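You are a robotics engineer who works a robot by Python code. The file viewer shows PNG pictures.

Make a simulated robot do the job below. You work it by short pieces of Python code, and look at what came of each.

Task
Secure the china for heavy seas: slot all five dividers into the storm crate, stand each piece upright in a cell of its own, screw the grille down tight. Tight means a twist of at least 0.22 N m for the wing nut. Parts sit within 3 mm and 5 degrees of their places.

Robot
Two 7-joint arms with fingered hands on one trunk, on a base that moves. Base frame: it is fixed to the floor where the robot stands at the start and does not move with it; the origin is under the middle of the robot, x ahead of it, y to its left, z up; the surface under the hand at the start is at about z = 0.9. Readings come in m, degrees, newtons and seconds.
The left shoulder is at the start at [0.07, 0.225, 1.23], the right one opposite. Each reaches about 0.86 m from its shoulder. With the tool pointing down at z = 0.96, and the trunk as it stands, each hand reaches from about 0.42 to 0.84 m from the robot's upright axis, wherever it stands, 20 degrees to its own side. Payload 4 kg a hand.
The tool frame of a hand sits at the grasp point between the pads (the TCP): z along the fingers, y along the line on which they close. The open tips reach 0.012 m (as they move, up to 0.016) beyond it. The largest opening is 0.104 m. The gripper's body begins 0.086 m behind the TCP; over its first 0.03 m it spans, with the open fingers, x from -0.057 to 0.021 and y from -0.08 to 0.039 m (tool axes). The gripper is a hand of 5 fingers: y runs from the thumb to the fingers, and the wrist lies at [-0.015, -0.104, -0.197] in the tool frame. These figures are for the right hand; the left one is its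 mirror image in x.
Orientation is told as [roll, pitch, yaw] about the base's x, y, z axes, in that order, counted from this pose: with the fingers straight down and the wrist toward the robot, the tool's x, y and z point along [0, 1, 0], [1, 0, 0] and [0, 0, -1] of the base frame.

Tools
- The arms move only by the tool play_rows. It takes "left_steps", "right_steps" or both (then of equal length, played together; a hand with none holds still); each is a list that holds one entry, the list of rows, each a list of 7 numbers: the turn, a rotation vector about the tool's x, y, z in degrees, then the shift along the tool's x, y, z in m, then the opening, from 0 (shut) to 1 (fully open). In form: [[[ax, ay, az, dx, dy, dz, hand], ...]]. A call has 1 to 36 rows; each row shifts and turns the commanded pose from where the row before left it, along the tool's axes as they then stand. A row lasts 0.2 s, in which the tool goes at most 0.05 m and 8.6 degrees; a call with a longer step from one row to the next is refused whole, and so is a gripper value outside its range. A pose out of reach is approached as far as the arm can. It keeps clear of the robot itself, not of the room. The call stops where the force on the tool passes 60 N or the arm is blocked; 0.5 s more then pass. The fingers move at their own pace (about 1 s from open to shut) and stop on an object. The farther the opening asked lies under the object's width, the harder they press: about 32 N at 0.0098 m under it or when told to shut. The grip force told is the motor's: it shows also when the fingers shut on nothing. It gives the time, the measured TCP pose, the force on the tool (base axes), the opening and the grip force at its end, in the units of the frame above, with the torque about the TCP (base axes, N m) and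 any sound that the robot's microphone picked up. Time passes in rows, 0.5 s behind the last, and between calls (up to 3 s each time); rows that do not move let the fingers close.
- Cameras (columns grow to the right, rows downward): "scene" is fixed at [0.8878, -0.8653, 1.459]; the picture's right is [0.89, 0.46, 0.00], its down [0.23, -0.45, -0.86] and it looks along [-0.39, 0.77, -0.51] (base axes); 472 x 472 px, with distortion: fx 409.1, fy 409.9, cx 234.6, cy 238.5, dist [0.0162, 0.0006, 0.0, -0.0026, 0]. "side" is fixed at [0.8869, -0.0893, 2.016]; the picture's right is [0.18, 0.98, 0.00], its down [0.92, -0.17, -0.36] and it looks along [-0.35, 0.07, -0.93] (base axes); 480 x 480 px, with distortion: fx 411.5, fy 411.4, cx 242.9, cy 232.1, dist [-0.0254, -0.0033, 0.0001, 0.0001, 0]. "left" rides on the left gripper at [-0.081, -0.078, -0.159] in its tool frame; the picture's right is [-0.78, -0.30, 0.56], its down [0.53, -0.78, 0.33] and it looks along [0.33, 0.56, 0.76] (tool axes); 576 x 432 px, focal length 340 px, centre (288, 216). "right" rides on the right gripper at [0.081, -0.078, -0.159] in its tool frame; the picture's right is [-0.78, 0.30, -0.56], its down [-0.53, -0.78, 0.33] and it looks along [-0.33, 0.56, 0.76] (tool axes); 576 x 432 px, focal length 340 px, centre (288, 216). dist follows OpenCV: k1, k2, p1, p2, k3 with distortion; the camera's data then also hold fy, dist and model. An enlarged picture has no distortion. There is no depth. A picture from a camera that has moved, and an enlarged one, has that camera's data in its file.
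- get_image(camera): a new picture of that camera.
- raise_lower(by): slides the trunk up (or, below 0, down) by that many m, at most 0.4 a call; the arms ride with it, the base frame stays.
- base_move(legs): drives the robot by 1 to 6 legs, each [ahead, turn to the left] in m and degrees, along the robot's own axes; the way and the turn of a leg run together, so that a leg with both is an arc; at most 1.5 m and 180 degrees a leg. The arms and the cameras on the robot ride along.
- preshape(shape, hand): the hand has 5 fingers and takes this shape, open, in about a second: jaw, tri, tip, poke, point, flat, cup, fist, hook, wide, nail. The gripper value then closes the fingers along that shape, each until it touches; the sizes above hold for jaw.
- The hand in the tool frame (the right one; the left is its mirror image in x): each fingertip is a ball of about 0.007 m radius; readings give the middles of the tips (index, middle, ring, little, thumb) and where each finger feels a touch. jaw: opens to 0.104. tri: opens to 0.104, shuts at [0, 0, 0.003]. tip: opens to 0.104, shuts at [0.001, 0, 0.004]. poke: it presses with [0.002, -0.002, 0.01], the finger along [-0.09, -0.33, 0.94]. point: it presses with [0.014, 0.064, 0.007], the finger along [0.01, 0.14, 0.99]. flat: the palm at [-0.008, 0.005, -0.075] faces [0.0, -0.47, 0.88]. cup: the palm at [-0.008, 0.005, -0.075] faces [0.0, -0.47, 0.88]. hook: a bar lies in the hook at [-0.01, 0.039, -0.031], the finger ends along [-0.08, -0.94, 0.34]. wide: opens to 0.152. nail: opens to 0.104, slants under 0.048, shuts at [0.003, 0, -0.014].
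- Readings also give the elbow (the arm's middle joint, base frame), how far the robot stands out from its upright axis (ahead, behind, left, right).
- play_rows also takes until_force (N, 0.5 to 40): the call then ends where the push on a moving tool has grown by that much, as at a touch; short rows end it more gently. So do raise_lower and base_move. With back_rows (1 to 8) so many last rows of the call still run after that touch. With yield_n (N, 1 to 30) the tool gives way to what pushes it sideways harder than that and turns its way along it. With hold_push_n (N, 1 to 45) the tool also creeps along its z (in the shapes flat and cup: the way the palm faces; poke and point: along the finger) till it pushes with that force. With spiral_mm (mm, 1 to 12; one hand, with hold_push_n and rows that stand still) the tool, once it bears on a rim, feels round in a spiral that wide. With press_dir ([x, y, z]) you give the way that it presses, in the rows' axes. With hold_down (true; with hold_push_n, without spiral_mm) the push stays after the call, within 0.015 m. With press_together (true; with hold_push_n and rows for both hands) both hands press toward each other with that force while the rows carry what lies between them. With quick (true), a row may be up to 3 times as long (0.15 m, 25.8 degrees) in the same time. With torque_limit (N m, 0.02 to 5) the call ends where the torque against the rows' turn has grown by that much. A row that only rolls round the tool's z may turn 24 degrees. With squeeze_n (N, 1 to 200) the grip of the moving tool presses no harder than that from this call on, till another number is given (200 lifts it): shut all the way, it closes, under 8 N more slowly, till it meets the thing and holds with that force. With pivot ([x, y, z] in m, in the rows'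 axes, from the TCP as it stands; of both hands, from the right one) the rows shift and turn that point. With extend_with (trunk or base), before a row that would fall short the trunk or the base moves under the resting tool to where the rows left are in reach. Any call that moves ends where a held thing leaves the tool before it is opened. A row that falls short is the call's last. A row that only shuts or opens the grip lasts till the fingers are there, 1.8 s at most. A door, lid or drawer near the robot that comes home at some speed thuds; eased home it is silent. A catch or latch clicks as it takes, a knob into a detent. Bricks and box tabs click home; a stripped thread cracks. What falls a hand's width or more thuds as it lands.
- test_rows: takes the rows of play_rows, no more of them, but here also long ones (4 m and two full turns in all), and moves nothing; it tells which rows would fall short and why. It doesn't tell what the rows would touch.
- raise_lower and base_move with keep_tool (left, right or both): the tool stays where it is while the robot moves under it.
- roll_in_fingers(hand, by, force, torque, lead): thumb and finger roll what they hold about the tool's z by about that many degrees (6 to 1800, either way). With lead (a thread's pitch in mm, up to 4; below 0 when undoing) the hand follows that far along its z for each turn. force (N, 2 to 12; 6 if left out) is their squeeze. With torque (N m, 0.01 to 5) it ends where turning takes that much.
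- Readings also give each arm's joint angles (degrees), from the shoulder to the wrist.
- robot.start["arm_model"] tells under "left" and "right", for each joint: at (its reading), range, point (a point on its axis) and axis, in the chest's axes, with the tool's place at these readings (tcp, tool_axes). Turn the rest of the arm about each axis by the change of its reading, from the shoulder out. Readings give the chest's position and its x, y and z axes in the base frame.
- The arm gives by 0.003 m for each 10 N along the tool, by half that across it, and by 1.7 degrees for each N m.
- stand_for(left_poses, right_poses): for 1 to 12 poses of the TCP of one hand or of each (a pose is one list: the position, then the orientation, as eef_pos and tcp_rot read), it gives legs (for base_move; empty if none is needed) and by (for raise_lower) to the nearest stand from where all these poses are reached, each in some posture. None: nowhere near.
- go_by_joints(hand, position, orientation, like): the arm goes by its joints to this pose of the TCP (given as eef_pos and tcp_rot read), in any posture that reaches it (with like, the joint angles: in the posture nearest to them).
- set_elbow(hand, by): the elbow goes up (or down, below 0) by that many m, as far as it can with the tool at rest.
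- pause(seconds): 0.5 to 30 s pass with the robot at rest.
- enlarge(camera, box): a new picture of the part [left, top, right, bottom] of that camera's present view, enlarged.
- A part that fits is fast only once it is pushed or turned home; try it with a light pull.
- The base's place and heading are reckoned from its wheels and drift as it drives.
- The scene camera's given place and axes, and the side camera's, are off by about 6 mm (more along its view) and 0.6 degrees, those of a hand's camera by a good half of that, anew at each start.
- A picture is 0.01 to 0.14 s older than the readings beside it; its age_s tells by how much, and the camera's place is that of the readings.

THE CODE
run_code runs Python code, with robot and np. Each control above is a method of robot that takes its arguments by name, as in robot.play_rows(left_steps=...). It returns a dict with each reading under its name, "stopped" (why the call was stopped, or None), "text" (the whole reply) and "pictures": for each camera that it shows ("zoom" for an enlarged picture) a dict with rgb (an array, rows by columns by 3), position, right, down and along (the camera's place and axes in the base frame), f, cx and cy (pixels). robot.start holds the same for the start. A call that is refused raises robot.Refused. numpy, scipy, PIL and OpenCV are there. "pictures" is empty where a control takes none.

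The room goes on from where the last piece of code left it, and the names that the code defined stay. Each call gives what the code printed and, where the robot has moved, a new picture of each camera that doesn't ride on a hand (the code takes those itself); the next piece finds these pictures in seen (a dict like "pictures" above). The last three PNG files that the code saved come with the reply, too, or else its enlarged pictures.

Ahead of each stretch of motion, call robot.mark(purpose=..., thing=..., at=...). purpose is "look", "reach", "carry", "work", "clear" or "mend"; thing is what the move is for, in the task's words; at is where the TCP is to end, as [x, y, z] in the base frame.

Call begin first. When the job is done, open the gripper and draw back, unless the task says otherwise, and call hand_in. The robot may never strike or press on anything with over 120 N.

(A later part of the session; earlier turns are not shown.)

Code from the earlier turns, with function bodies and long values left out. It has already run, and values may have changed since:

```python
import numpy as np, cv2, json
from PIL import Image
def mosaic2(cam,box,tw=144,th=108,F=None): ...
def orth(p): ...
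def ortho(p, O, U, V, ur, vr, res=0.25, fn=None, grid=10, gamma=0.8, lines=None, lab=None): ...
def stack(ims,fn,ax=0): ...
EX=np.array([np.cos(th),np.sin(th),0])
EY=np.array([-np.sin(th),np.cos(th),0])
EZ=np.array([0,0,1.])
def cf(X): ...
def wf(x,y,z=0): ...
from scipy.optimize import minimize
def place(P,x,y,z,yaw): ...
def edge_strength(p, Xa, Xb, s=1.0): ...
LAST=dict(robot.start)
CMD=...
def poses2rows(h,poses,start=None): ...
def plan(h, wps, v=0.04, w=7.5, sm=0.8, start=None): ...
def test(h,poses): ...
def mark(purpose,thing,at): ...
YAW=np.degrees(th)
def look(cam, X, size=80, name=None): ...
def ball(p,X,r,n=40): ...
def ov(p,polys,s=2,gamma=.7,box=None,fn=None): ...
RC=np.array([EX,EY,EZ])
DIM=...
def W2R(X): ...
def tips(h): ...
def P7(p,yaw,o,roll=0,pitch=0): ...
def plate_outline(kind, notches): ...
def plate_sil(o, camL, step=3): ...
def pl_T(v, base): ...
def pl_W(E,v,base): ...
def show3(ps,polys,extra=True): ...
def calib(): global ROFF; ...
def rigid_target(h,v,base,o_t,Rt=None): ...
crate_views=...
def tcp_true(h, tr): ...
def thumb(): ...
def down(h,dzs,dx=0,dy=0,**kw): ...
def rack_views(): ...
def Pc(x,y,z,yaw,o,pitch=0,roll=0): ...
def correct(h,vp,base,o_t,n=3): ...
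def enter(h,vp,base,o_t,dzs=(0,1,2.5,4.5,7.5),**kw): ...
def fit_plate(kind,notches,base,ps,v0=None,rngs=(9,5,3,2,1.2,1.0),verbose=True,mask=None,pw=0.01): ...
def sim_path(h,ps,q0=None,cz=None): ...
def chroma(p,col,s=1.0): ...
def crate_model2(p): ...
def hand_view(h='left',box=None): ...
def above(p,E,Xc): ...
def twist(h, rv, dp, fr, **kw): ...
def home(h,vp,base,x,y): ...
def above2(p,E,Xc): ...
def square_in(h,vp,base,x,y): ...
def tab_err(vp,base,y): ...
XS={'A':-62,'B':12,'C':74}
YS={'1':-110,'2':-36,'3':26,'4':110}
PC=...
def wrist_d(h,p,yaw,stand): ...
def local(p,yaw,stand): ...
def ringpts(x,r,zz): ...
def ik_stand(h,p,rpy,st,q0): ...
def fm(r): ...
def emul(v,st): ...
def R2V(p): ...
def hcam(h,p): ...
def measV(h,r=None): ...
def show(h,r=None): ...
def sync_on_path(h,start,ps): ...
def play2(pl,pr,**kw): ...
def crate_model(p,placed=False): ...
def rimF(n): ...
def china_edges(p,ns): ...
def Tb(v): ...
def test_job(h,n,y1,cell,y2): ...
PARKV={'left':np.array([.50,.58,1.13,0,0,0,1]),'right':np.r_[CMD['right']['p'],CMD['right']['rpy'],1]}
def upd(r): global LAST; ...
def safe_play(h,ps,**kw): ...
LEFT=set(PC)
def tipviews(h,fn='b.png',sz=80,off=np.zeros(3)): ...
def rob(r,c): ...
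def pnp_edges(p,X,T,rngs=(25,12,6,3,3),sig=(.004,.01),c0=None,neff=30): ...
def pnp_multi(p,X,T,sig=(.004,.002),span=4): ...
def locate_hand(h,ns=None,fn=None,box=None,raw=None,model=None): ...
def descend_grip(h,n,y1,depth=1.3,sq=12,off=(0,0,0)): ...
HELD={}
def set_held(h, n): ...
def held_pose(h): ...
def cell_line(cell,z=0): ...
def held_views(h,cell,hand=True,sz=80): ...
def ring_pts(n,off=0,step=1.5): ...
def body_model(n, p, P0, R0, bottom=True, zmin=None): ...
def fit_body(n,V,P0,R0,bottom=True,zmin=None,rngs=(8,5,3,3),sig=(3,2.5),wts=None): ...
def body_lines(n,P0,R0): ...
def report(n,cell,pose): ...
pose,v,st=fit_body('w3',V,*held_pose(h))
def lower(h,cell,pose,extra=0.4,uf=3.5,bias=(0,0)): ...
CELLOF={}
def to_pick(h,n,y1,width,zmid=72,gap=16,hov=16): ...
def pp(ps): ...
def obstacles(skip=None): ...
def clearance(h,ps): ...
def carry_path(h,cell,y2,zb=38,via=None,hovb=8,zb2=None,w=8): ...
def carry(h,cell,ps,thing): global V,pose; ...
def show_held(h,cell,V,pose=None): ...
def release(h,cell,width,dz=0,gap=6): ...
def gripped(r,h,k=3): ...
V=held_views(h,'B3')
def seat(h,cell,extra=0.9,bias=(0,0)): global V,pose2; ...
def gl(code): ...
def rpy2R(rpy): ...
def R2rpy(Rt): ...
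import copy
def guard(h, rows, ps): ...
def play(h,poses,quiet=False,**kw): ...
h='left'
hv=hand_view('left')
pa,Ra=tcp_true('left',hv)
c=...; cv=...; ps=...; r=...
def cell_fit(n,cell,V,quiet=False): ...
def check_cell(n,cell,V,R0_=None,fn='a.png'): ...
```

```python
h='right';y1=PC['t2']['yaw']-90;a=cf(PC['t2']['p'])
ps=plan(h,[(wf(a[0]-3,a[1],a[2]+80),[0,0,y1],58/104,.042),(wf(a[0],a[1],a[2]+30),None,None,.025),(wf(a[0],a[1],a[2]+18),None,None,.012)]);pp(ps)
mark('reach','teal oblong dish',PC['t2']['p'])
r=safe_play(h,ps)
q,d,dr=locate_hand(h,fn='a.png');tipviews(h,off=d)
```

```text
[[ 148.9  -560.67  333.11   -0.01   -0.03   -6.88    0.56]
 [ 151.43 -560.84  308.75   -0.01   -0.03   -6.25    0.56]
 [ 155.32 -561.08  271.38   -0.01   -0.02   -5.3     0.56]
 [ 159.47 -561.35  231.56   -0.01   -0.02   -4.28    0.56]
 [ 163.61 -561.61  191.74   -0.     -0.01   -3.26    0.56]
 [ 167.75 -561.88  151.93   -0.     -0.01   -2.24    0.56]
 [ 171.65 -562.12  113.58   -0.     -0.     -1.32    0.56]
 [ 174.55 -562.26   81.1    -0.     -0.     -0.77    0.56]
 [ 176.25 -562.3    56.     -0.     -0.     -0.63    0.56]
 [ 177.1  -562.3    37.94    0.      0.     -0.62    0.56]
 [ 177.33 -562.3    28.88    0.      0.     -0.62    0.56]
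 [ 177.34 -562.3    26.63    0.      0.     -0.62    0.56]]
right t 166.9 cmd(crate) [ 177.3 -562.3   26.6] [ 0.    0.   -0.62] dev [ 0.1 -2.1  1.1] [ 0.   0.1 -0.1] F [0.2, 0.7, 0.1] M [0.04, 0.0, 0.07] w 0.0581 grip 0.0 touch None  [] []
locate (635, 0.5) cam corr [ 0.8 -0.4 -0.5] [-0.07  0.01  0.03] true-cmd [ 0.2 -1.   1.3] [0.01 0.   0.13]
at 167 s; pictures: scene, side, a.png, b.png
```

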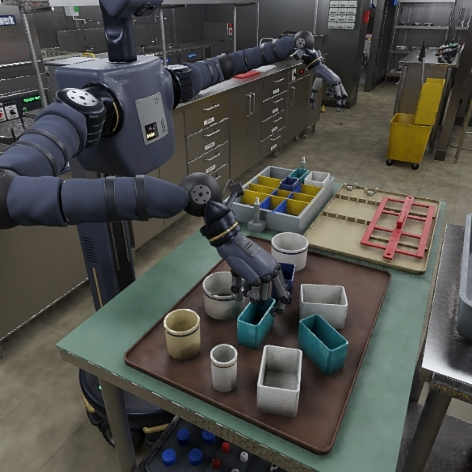

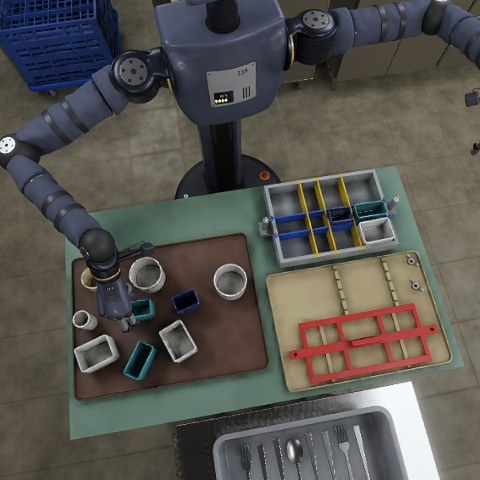

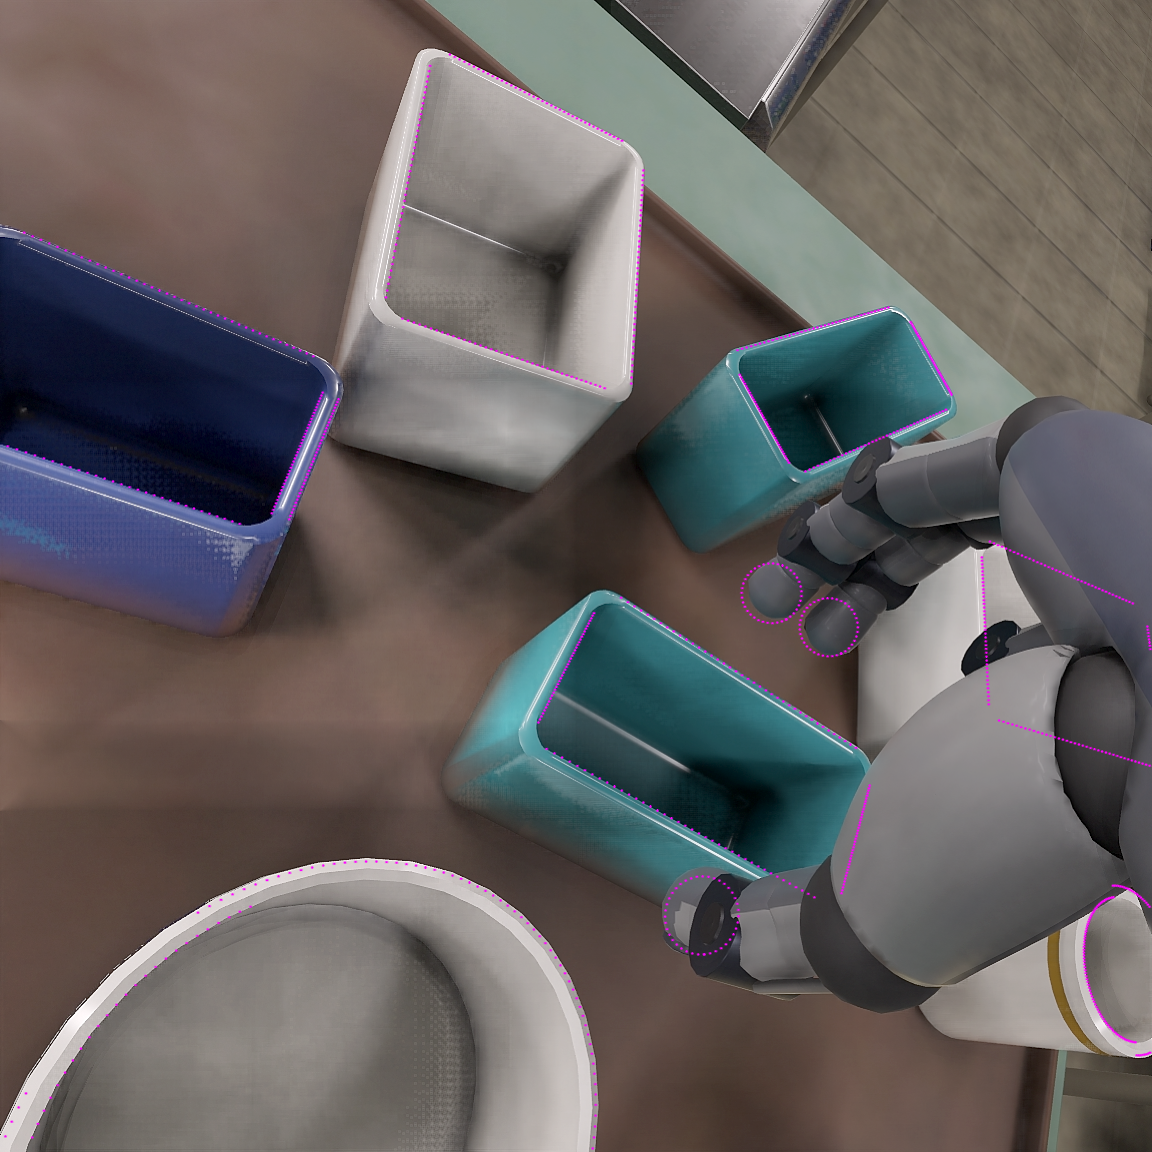

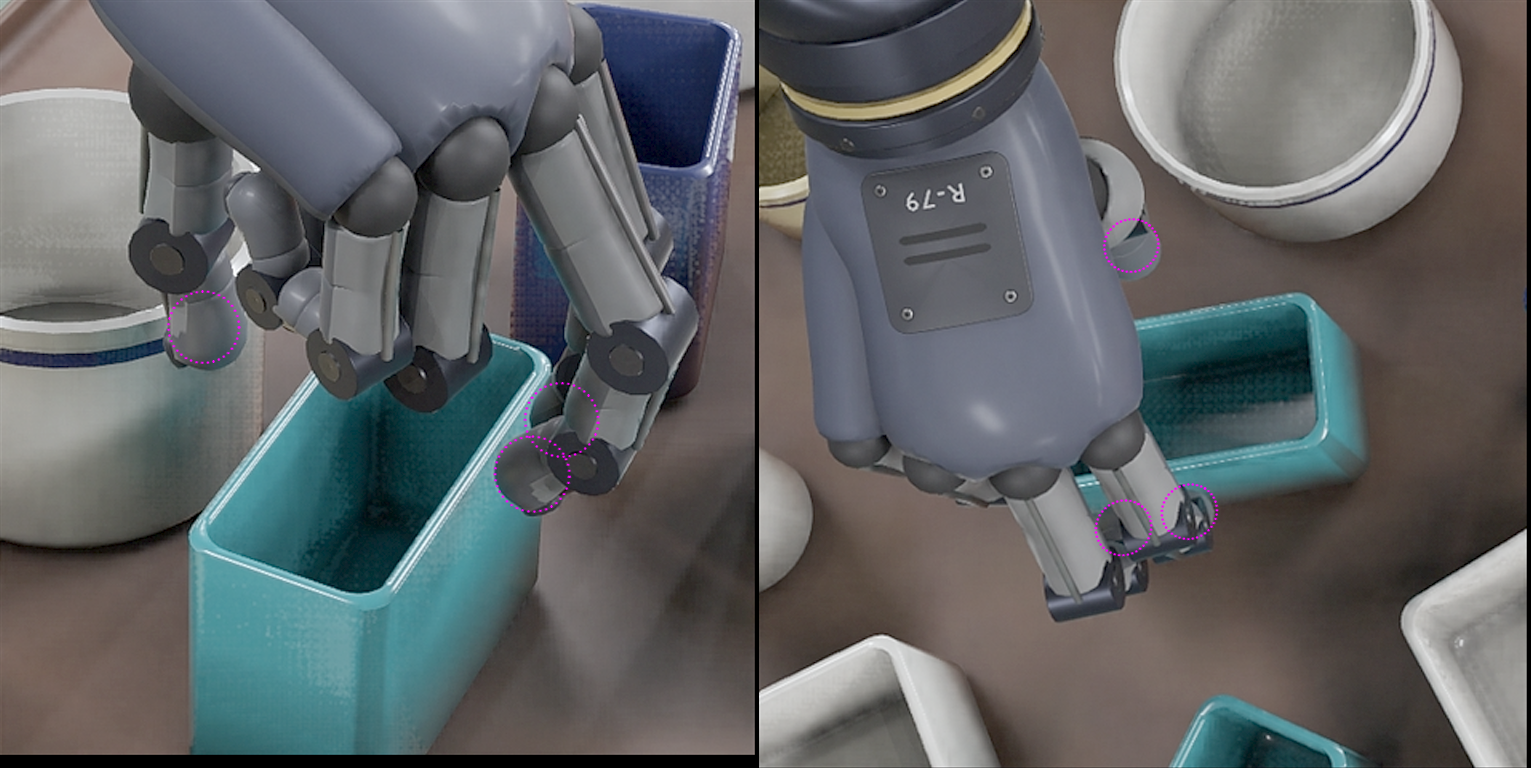

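```python
def pick_carry(h,n,y1,cell,y2,thing,depth=0.6,via=None,zb=38,k=3,sq=12,need=12,**kw):
    global ps
    r=descend_grip(h,n,y1,depth=depth,sq=sq)
    if not gripped(r,h,k): print('NOT GRIPPED');return
    set_held(h,n);ps=carry_path(h,cell,y2,zb=zb,via=via,**kw);cl=clearance(h,ps)
    if min([v for m,v in cl.items() if m!='crate' and m not in CELLOF]+[99])>need and min(cl.values())>6: carry(h,cell,ps,thing)
    else: print('NOT CARRIED',cl)
CMD[h]['p']+=d/1000
pick_carry(h,'t2',y1,'B1',YAW,'teal oblong dish into its crate cell',via=(70,-190))
```

```text
right t 169.9 cmd(crate) [ 177.3 -562.3    8. ] [ 0.    0.   -0.62] dev [ 0.9 -2.2 -0.4] [ 0.   0.1 -0.1] F [0.0, -0.1, 0.5] M [0.0, -0.02, 0.0] w 0.0378 grip 12.1 touch [[0.0089, 0.02, 0.0045], [-0.0089, 0.0205, 0.004], None, None, [0.0, -0.0233, 0.0026]]  [('right_mean force', [0.38, -0.13, -0.12])] []
[[0.0093, 0.0254, 0.0037], [-0.0088, 0.0245, 0.0042], [-0.0259, -0.0076, -0.0601], [-0.0358, -0.0083, -0.0661], [0.0004, -0.0278, 0.0035]]
NOT CARRIED {'stud-': 1.7, 'crate': 8.7, 'b2': 24.6, 'big1': 25.6, 'big2': 26.5}
at 170 s; pictures: scene, side
```

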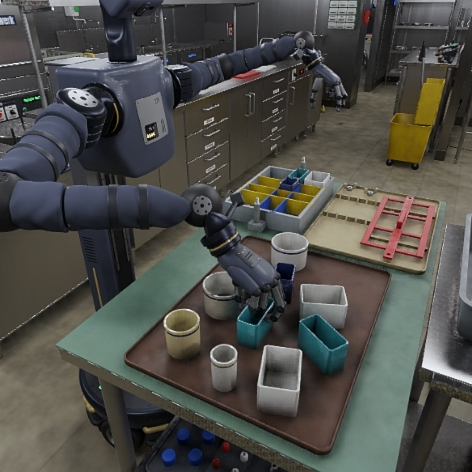

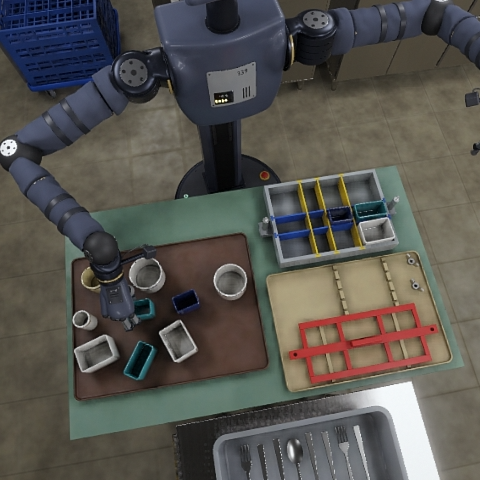

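```python
ps=carry_path(h,'B1',YAW,zb=38,via=(66,-135));cl=clearance(h,ps);print(cl)
if cl['stud-']>15: carry(h,'B1',ps,'teal oblong dish into its crate cell')
```

```text
{'crate': 8.7, 'stud-': 15.4, 'b2': 24.5, 'big1': 25.8, 'big2': 26.5}
{'crate': 8.7, 'stud-': 15.4, 'b2': 24.5, 'big1': 25.8, 'big2': 26.5}
right t 174.5 cmd(crate) [  12.  -110.    65.4] [ 0.    0.   -0.83] dev [-0.1 -2.2 -1.2] [-0.1  0.1 -0.2] F [0.2, -0.4, -1.6] M [0.01, -0.01, -0.04] w 0.0371 grip 12.4 touch [[0.0086, 0.0201, 0.0037], [-0.0095, 0.0199, 0.003], None, None, [-0.0003, -0.0229, 0.0034]]  [] []
hand cam corr [-0.6  1.   0.7] [ 0.01 -0.    0.07] (477, 0.79)
[ 0.05  1.09 -0.76  0.89  0.33 -0.27] [(175, 225), (243, 282), (166, 215)]
t2 B1 top off [0.  1.1] z 65.2 bottom off [-0.3  2. ] z 7.2 yaw off -0.27
t2 B1 top off [0.5 0.9] z 65.8 bottom off [-0.   2.1] z 7.8 yaw off -0.54
t2 B1 top off [-1.1  1.3] z 66.7 bottom off [-1.3  2.3] z 8.7 yaw off -0.55
at 175 s; pictures: scene, side, a.png
```

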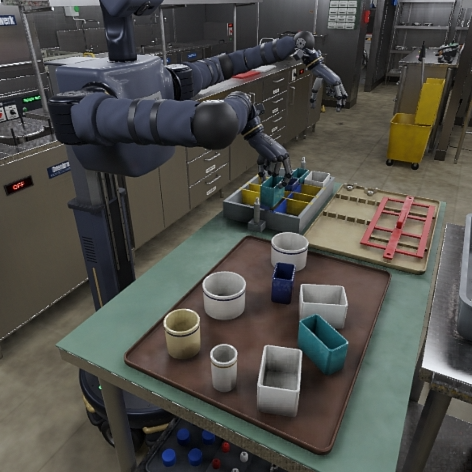

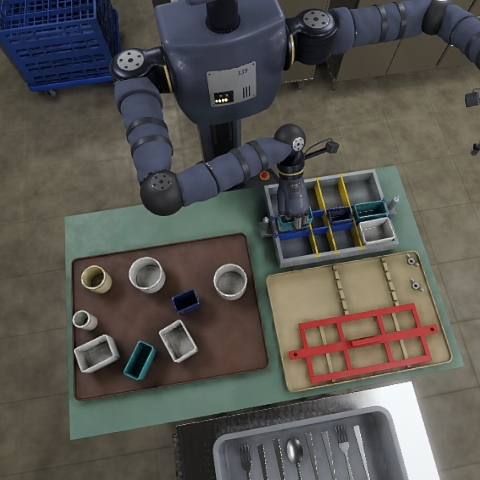

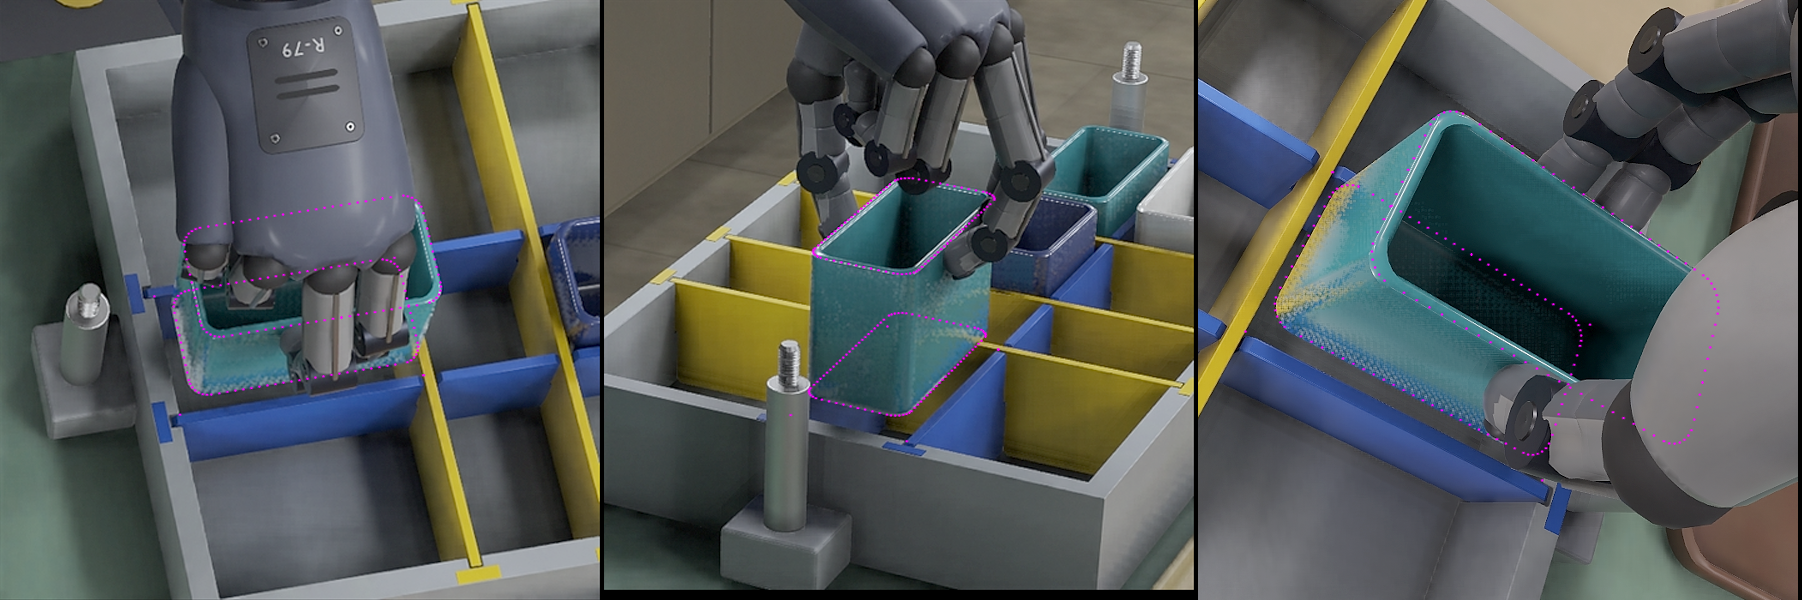

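```python
def outline(n,cell,V,fn='a.png'):
    a,b,H=DIM[n];P0=wf(XS[cell[0]],YS[cell[1]],H-45-.3);sx={'A':43,'B':21,'C':31}[cell[0]];sy={'1':43,'2':21,'3':31,'4':43}[cell[1]]
    t=np.linspace(0,2*np.pi,80);ln=[np.c_[a*np.cos(t),a*np.sin(t)]] if a==b else [[(-sy,-sx),(sy,-sx),(sy,sx),(-sy,sx),(-sy,-sx)]]
    return stack([ortho(p,P0,EY,EX,(-sy-14,sy+14),(-sx-14,sx+14),.2,lines=ln) for p in V],fn,1)
def seat(h,cell,extra=1.0,bias=(0,0)):
    global V
    n=HELD[h]['n'];r=lower(h,cell,pose,extra=extra,bias=bias);V=held_views(h,cell);outline(n,cell,V);return r
r=seat(h,'B1')
```

```text
t2 B1 top off [0.  1.1] z 65.2 bottom off [-0.3  2. ] z 7.2 yaw off -0.27
right t 178.1 cmd(crate) [  12.2 -111.7   13. ] [ 0.    0.   -0.56] dev [ 1.7 -0.4  0. ] [0.  0.2 0.1] F [-0.5, -0.7, 1.3] M [-0.02, 0.0, 0.0] w 0.0361 grip 12.2 touch [[0.009, 0.0191, 0.0041], [-0.008, 0.0205, 0.0035], None, None, [-0.0002, -0.023, 0.0029]] | STOP stopped in row 10 (right hand): the force on the tool changed by as much as was asked; the commanded pose now lies on the row's line, as far along as the tool got [] []
went down 52.4 of 53.2
hand cam corr [-0.6  0.2 -0.2] [ 0.   -0.01  0.04] (421, 0.73)
at 178 s; pictures: scene, side, a.png
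```

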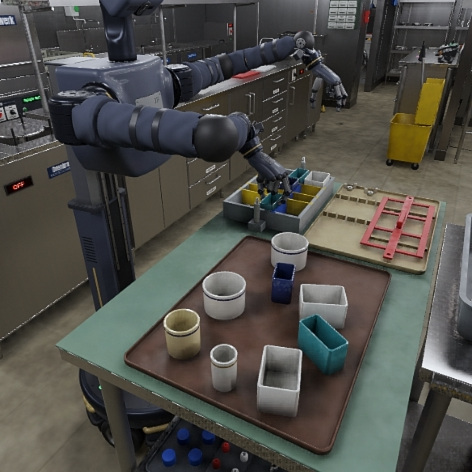

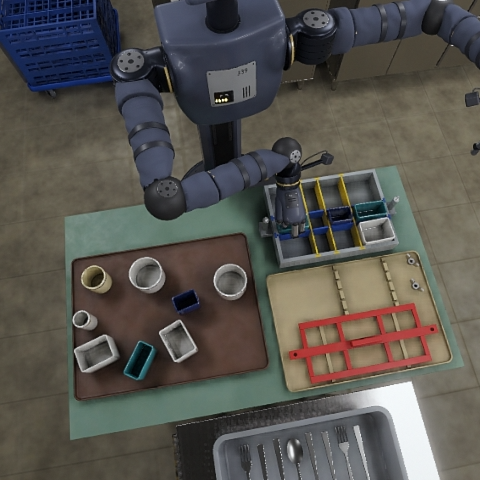

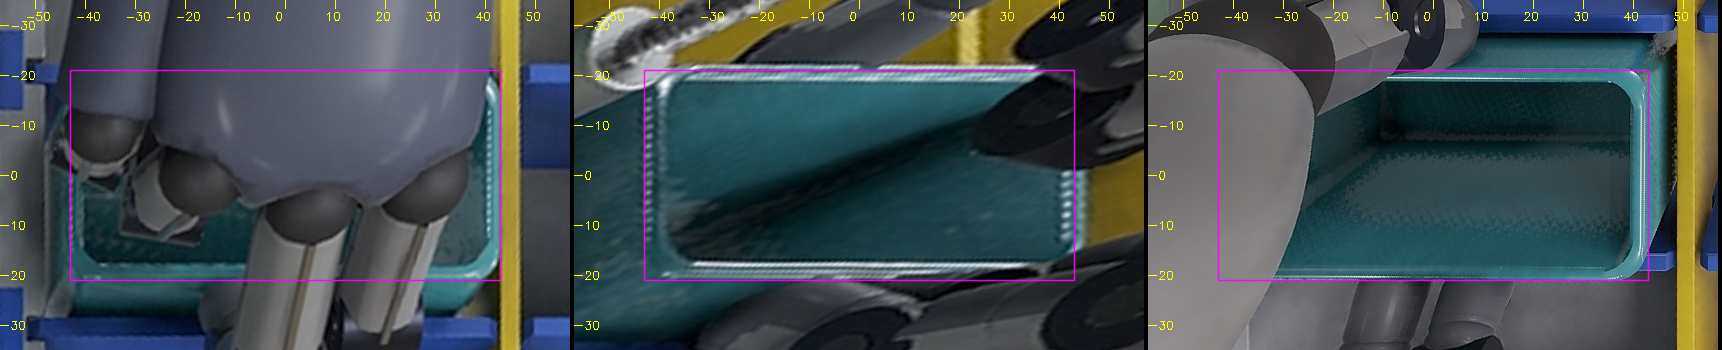

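```python
r=release(h,'B1',42)
def test_full(h,n,y1,cell,y2,width,via=None):
    sv=copy.deepcopy(CMD[h]);hv=copy.deepcopy(HELD.get(h));p1=to_pick(h,n,y1,width)
    CMD[h].update(p=PC[n]['p'].copy(),rpy=np.array([0,0,y1]),o=0.);HELD[h]=dict(n=n,p=np.zeros(3),R=np.eye(3));p2=carry_path(h,cell,y2,via=via)
    CMD[h]=sv;HELD[h]=hv;end=p2[-1].copy();end[2]-=.054
    k=lambda p,m:p[np.unique(np.r_[np.linspace(0,len(p)-1,m).round().astype(int)])]
    ps=np.vstack([k(p1,12),[np.r_[PC[n]['p'],0,0,y1,0]],k(p2,20),[end]])
    t=robot.test_rows(**{h+'_steps':[poses2rows(h,ps)]})['text'];return ' / '.join(l for l in t.split('\n') if 'fingertips' not in l)[:500]
print(test_full(h,'w1',-73.7,'C1',-90.83,86));print(test_full(h,'w1',106.3,'C1',89.17,86))
```

```text
released t2 0.0469 None [-0.3, 0.6, -0.4]
every row is in reach
right hand would fall short: row 6, 7, 8, 9, 10, 11, 12, 13, 14, 15, 16, 17, 18, 19, 20, 21, 22, 23, 24, 25, 26, 27, 28, 29, 30, 31, 32, 33, 34 (row 6: joint 7 at its end (1 is at the shoulder); short by 0.02 m and 3.0 degrees; another posture of the arm reaches the last pose; with extend_with the robot looks for a place from which the rows are in reach)
at 179 s; pictures: scene, side
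```

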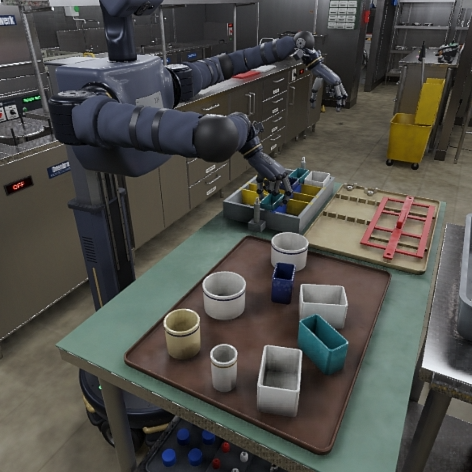

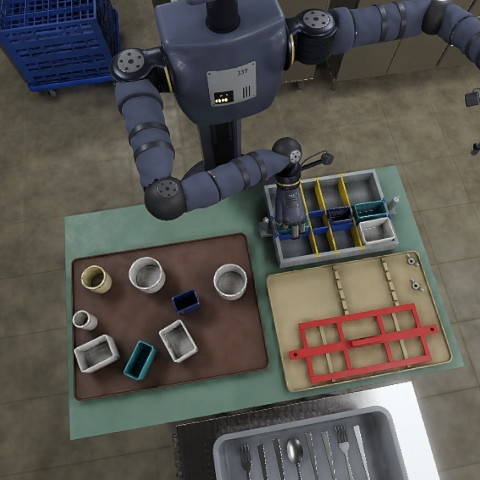

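```python
def reach(h,n,y1,width,thing,**kw):
    global q,d,dr
    ps=to_pick(h,n,y1,width,**kw);mark('reach',thing,PC[n]['p']);r=safe_play(h,ps)
    if r is None or r['stopped']: return False
    q,d,dr=locate_hand(h);Xr=china_edges(q,sorted(LEFT))[0];pa,Ra=tcp_true(h,q)
    im=ov(q,[Xr]+[ball(q,t,.007) for t in pa+np.array(LAST[h+'_fingertips'])[[0,1,4]]@Ra.T],.6)
    T_=tips(h)[[0,1,4]]+d/1000;ims=[ov(p,[ball(p,t,.007) for t in T_],1.4,gamma=.6) for p in(look('scene',CMD[h]['p'],80),look('side',CMD[h]['p'],80))]
    stack([im]+ims,'a.png',1);return True
y1=PC['w1']['yaw']-180;reach(h,'w1',y1,86,'white oblong dish',zmid=78)
```

```text
right t 183.9 cmd(crate) [ 269.4 -669.4   24.7] [  0.     0.   -73.69] dev [ 0.4 -2.2  1.9] [ 0.1  0.  -0.1] F [0.2, 0.1, 0.2] M [-0.01, -0.02, -0.04] w 0.0999 grip 0.1 touch None  [] []
locate (233, 0.52) cam corr [0.4 2.6 0.8] [-0.02 -0.02  0.32] true-cmd [-0.  -0.2  0.6] [-0.08 -0.03  0.15]
at 184 s; pictures: scene, side
```

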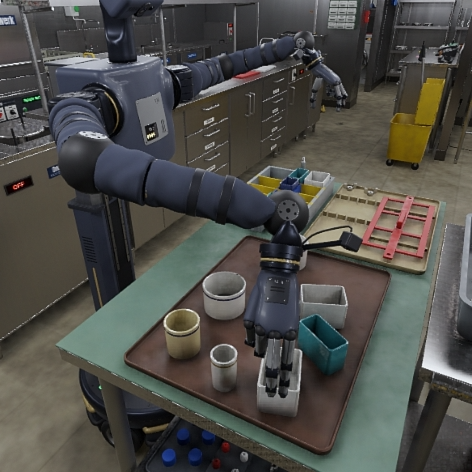

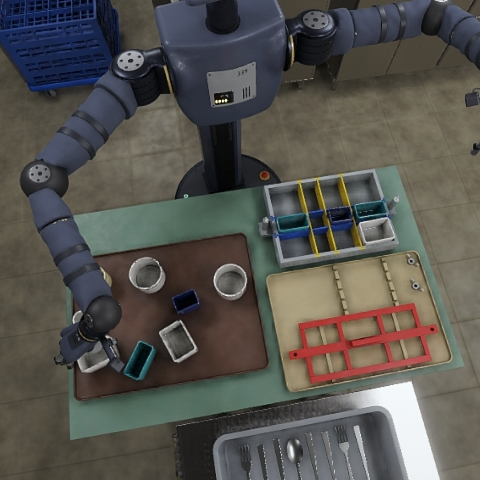

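```python
_stack=stack
def stack(ims,fn,ax=0):
    im=_stack(ims,None,ax);s=min(1,1800/im.shape[1],1800/im.shape[0])
    if s<1: im=cv2.resize(im,None,fx=s,fy=s,interpolation=cv2.INTER_AREA)
    if fn: Image.fromarray(im).save(fn)
    return im
stack([np.array(Image.open('a.png'))],'a.png');
```

```text
at 184 s; pictures: a.png
```

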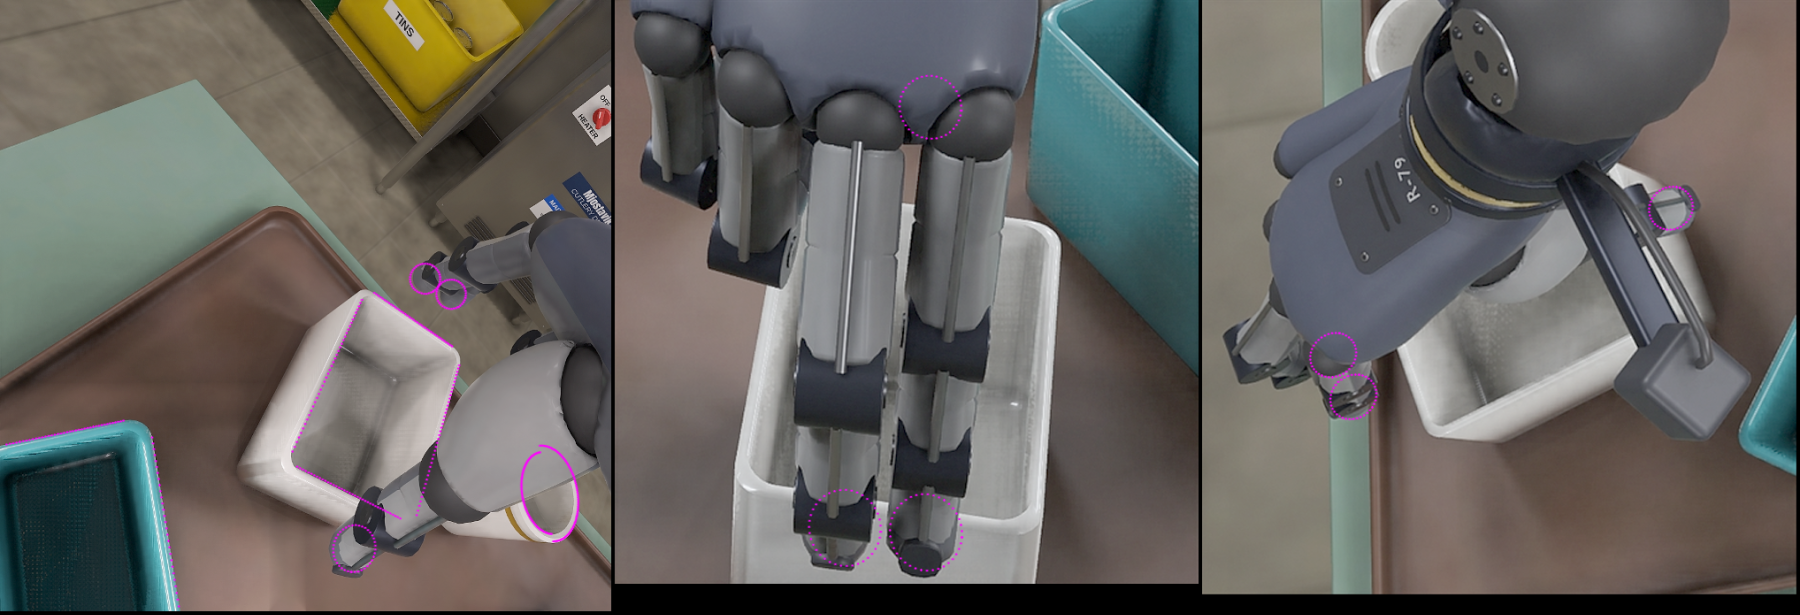

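```python
CMD[h]['p']+=d/1000
pick_carry(h,'w1',y1,'C1',-90+YAW,'white oblong dish into its crate cell')
```

```text
right t 186.2 cmd(crate) [ 269.4 -669.4    8.1] [  0.     0.   -73.69] dev [ 0.5 -1.9 -0.3] [ 0.   0.  -0.1] F [0.1, -1.0, 0.0] M [0.0, 0.0, 0.02] w 0.0931 grip 6.4 touch [None, [-0.0087, 0.0426, 0.004], None, None, None]  [('right_mean force', [0.08, -0.14, 0.06])] []
[[0.0092, 0.0538, 0.0047], [-0.0089, 0.0475, 0.0045], [-0.0259, -0.0069, -0.056], [-0.0362, -0.008, -0.062], [0.0014, -0.0546, 0.0028]]
NOT GRIPPED
at 186 s; pictures: scene, side
```

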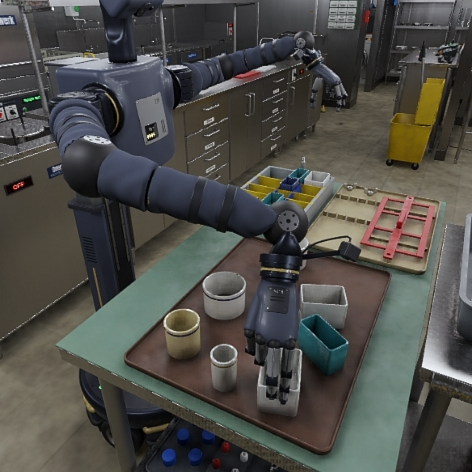

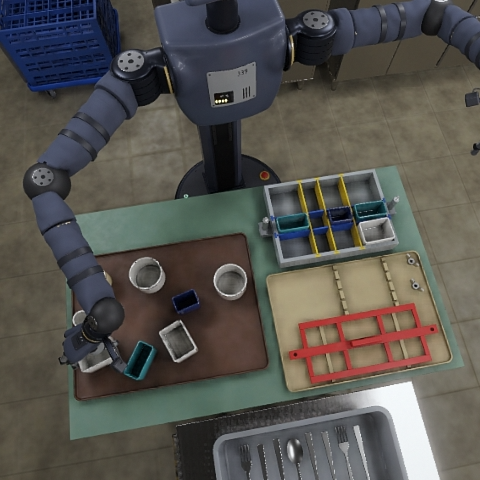

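```python
g=np.r_[CMD[h]['p'],CMD[h]['rpy'],0];r=play(h,[g,g],squeeze_n=12);print(r[h+'_fingertips'])
```

```text
right t 187.1 cmd(crate) [ 269.4 -669.4    8.1] [  0.     0.   -73.69] dev [ 0.4 -1.3  0.2] [ 0.   0.  -0.1] F [-0.1, 1.2, 0.2] M [-0.06, -0.01, 0.0] w 0.0927 grip 12.1 touch [[0.0085, 0.043, -0.0009], [-0.0083, 0.0437, 0.0038], None, None, [0.0007, -0.044, -0.0007]]  [('right_mean force', [-0.23, 0.41, 0.72])] []
[[0.009, 0.0499, 0.0049], [-0.0084, 0.0479, 0.0042], [-0.0247, -0.0072, -0.0626], [-0.0359, -0.007, -0.0682], [0.0006, -0.0507, 0.004]]
at 187 s; pictures: scene, side
```

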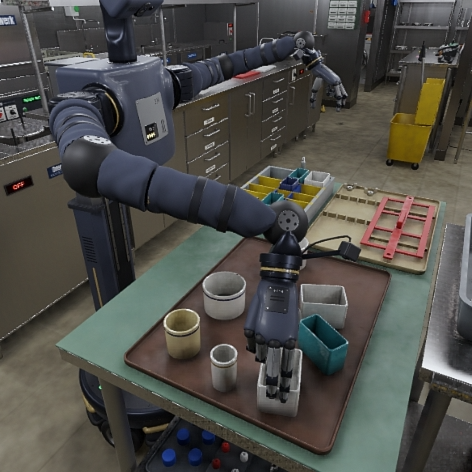

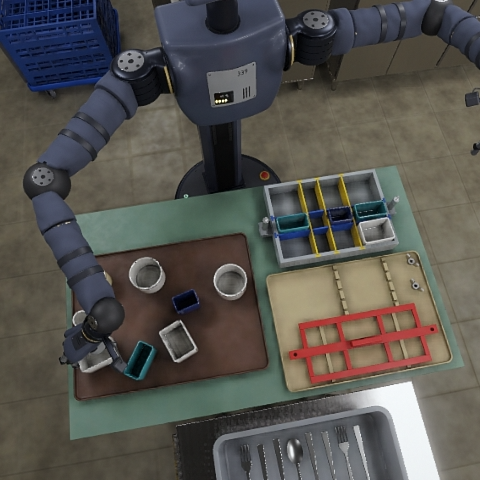

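```python
r=play(h,[g,g],squeeze_n=16);print(r[h+'_fingertips'])
pc_=look('scene',CMD[h]['p'],80);ps_=look('side',CMD[h]['p'],80);hr_=robot.enlarge(camera='right',box=[150,130,432,432])['pictures']['zoom']
stack([ov(pc_,[],1.3),ov(ps_,[],1.3),ov(hr_,[],1.3)],'a.png',1);
```

```text
right t 187.7 cmd(crate) [ 269.4 -669.4    8.1] [  0.     0.   -73.69] dev [ 0.4 -1.3 -0. ] [ 0.1 -0.1 -0.2] F [0.7, 0.0, 0.7] M [0.03, 0.01, 0.0] w 0.0914 grip 15.7 touch [[0.0089, 0.0429, -0.001], [-0.0083, 0.0434, 0.0043], None, None, [0.001, -0.044, -0.0009]]  [('right_mean force', [-0.14, 0.56, 0.56])] []
[[0.0084, 0.0489, 0.0051], [-0.0084, 0.0479, 0.0042], [-0.0253, -0.0048, -0.064], [-0.037, -0.0062, -0.0697], [-0.0003, -0.05, 0.0044]]
at 188 s; pictures: scene, side, a.png
```

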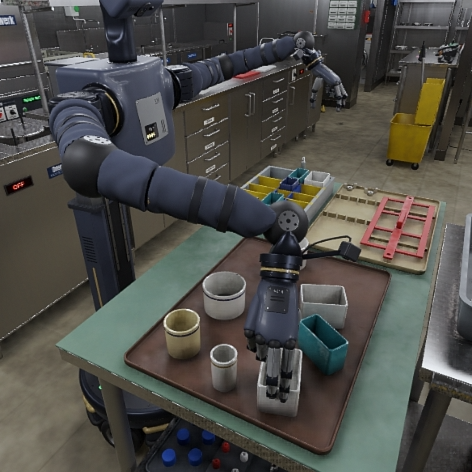

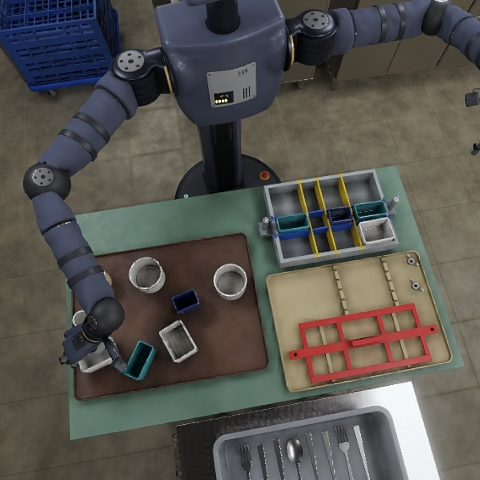

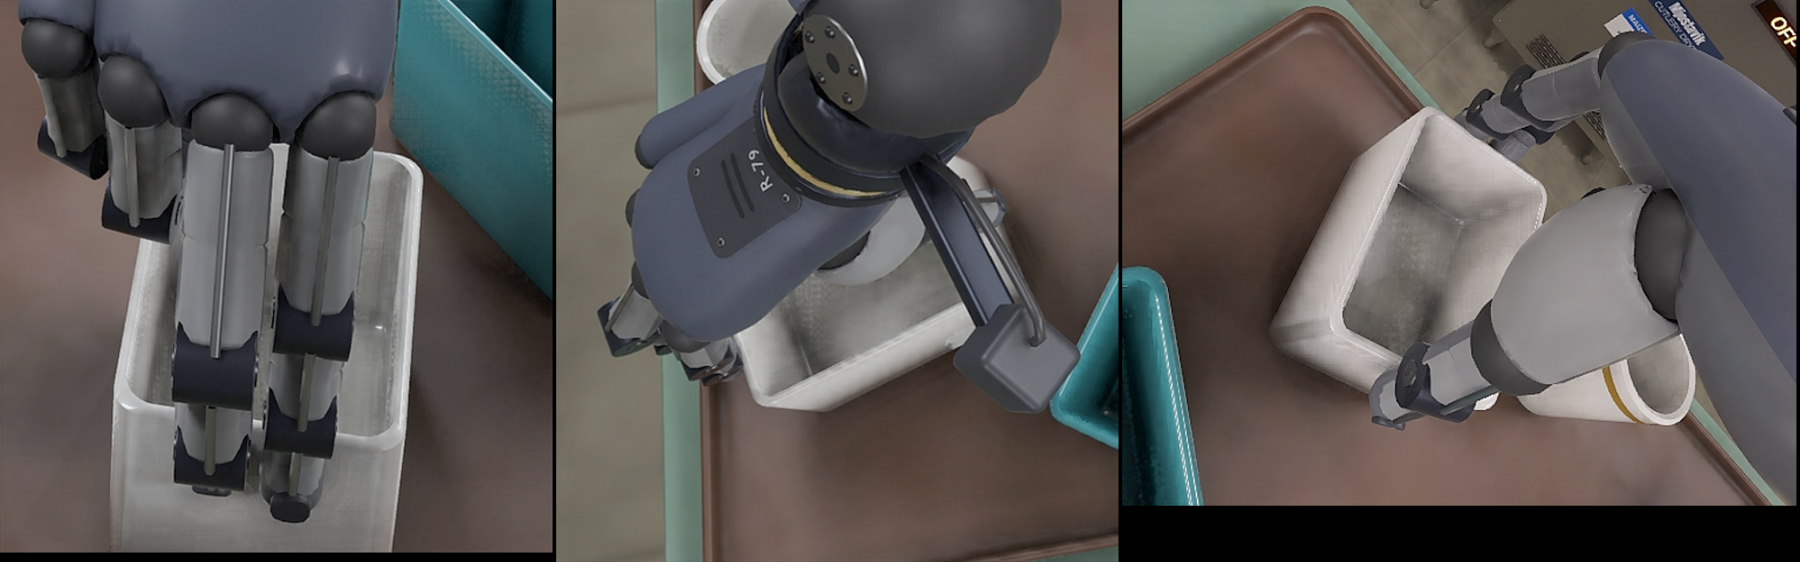

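```python
set_held(h,'w1');ps=carry_path(h,'C1',-90+YAW);print(clearance(h,ps));print(test(h,ps)[:40])
mark('carry','white oblong dish into its crate cell',wf(XS['C'],YS['1'],12.4))
r=play(h,ps[:3])
Vv=[look('scene',held_pose(h)[0]-EZ*.03,100),hcam(h,orth(mosaic2(h,[0,108,432,432],216,162)))];po,v_,st=fit_body('w1',Vv[:1],*held_pose(h));print(v_.round(2),st)
stack([ov(p_,body_lines('w1',*held_pose(h)),700/p_['rgb'].shape[0]) for p_ in Vv],'b.png',1)
if gripped(r,h) and abs(v_[2])<2.5 and np.abs(v_[3:5]).max()<3: carry(h,'C1',ps[3:],'white oblong dish into its crate cell')
```

```text
{'crate': 8.7, 't2': 10.0, 'b2': 25.5, 'big2': 26.5, 't1': 28.7}
every row is in reach
right fingertips a
right t 188.9 cmd(crate) [ 269.4 -669.4   41.7] [  0.     0.   -73.69] dev [ 1.1 -1.2  0.1] [ 0.1  0.  -0.1] F [1.2, 0.1, -2.1] M [0.01, 0.0, -0.03] w 0.0914 grip 15.8 touch [[0.0086, 0.0433, -0.0006], [-0.0076, 0.0424, 0.0045], None, None, [0.0015, -0.044, 0.0004]]  [] []
[ 0.65 -2.42  2.96  0.75 -0.21 -0.2 ] [(218, 258)]
at 189 s; pictures: scene, side, b.png
```

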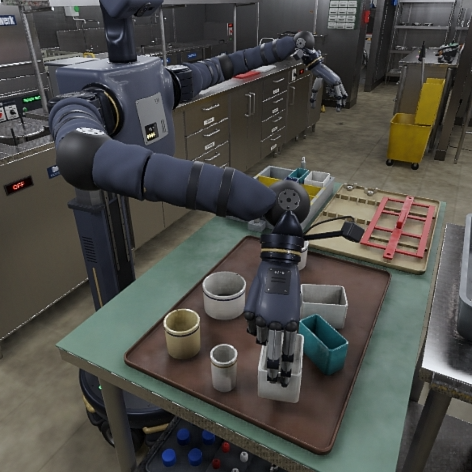

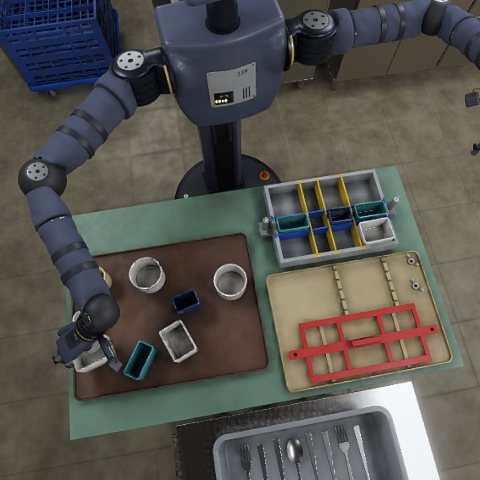

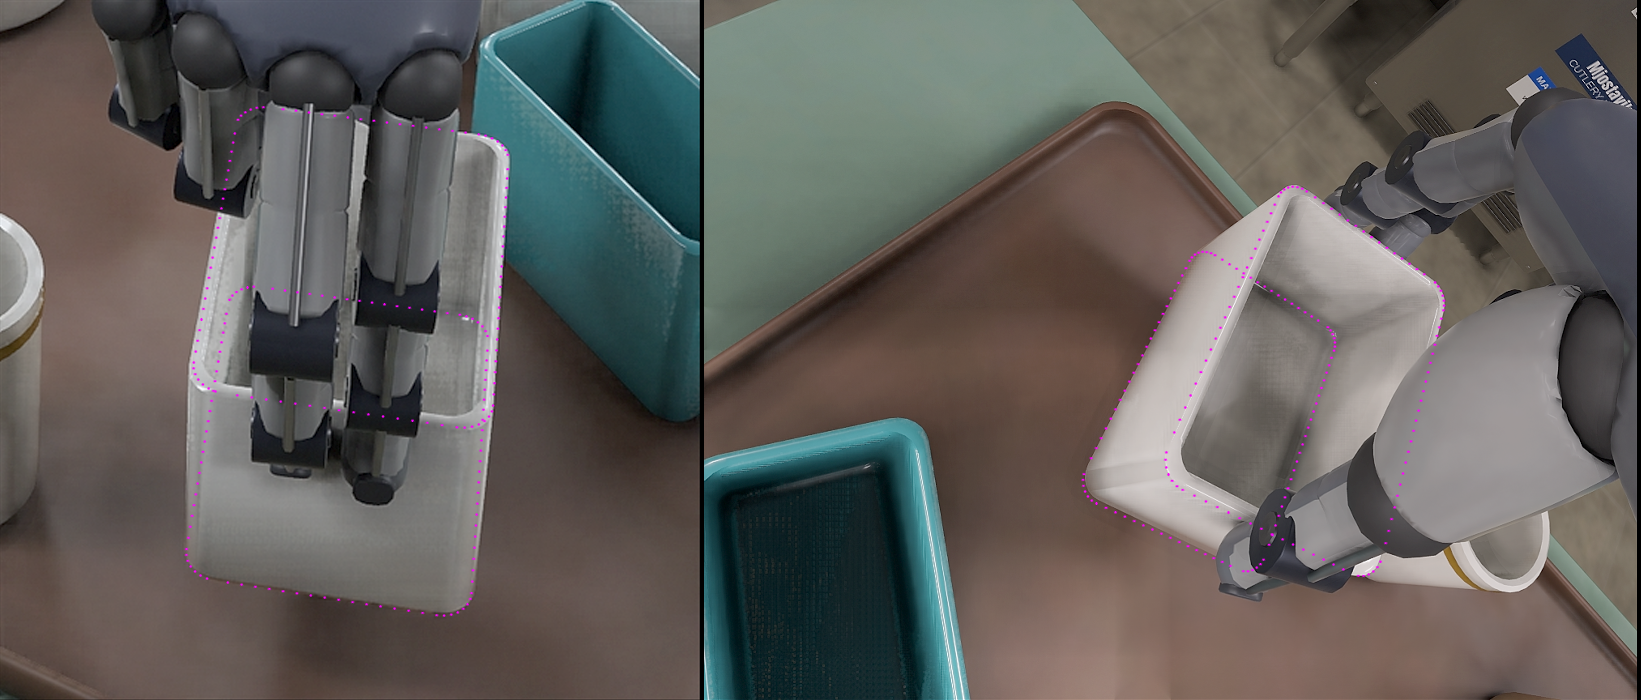

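```python
carry(h,'C1',ps[3:],'white oblong dish into its crate cell')
```

```text
{'crate': 8.7, 't2': 10.0, 'b2': 25.5, 'big2': 26.5, 't1': 28.7}
right t 193.2 cmd(crate) [  74.  -110.    65.4] [  0.     0.   -90.83] dev [ 1.3 -2.4 -1.7] [0. 0. 0.] F [0.4, -0.1, -1.8] M [0.0, -0.01, -0.01] w 0.0896 grip 16.0 touch [[0.0089, 0.043, -0.0011], [-0.0094, 0.0436, 0.0031], None, None, [0.0006, -0.0441, 0.0008]]  [] []
hand cam corr [0.2 1.5 0. ] [ 0.02 -0.    0.01] (131, 0.7)
[ 0.69  1.44 -1.4   0.63  0.29 -0.26] [(210, 252), (245, 311), (256, 273)]
w1 C1 top off [0.7 1.4] z 64.6 bottom off [0.4 2.1] z 6.6 yaw off -0.26
w1 C1 top off [0.7 1.4] z 64.8 bottom off [0.3 2.1] z 6.8 yaw off -0.44
w1 C1 top off [0.6 1.4] z 64.3 bottom off [0.4 2. ] z 6.3 yaw off -0.1
at 193 s; pictures: scene, side, a.png
```

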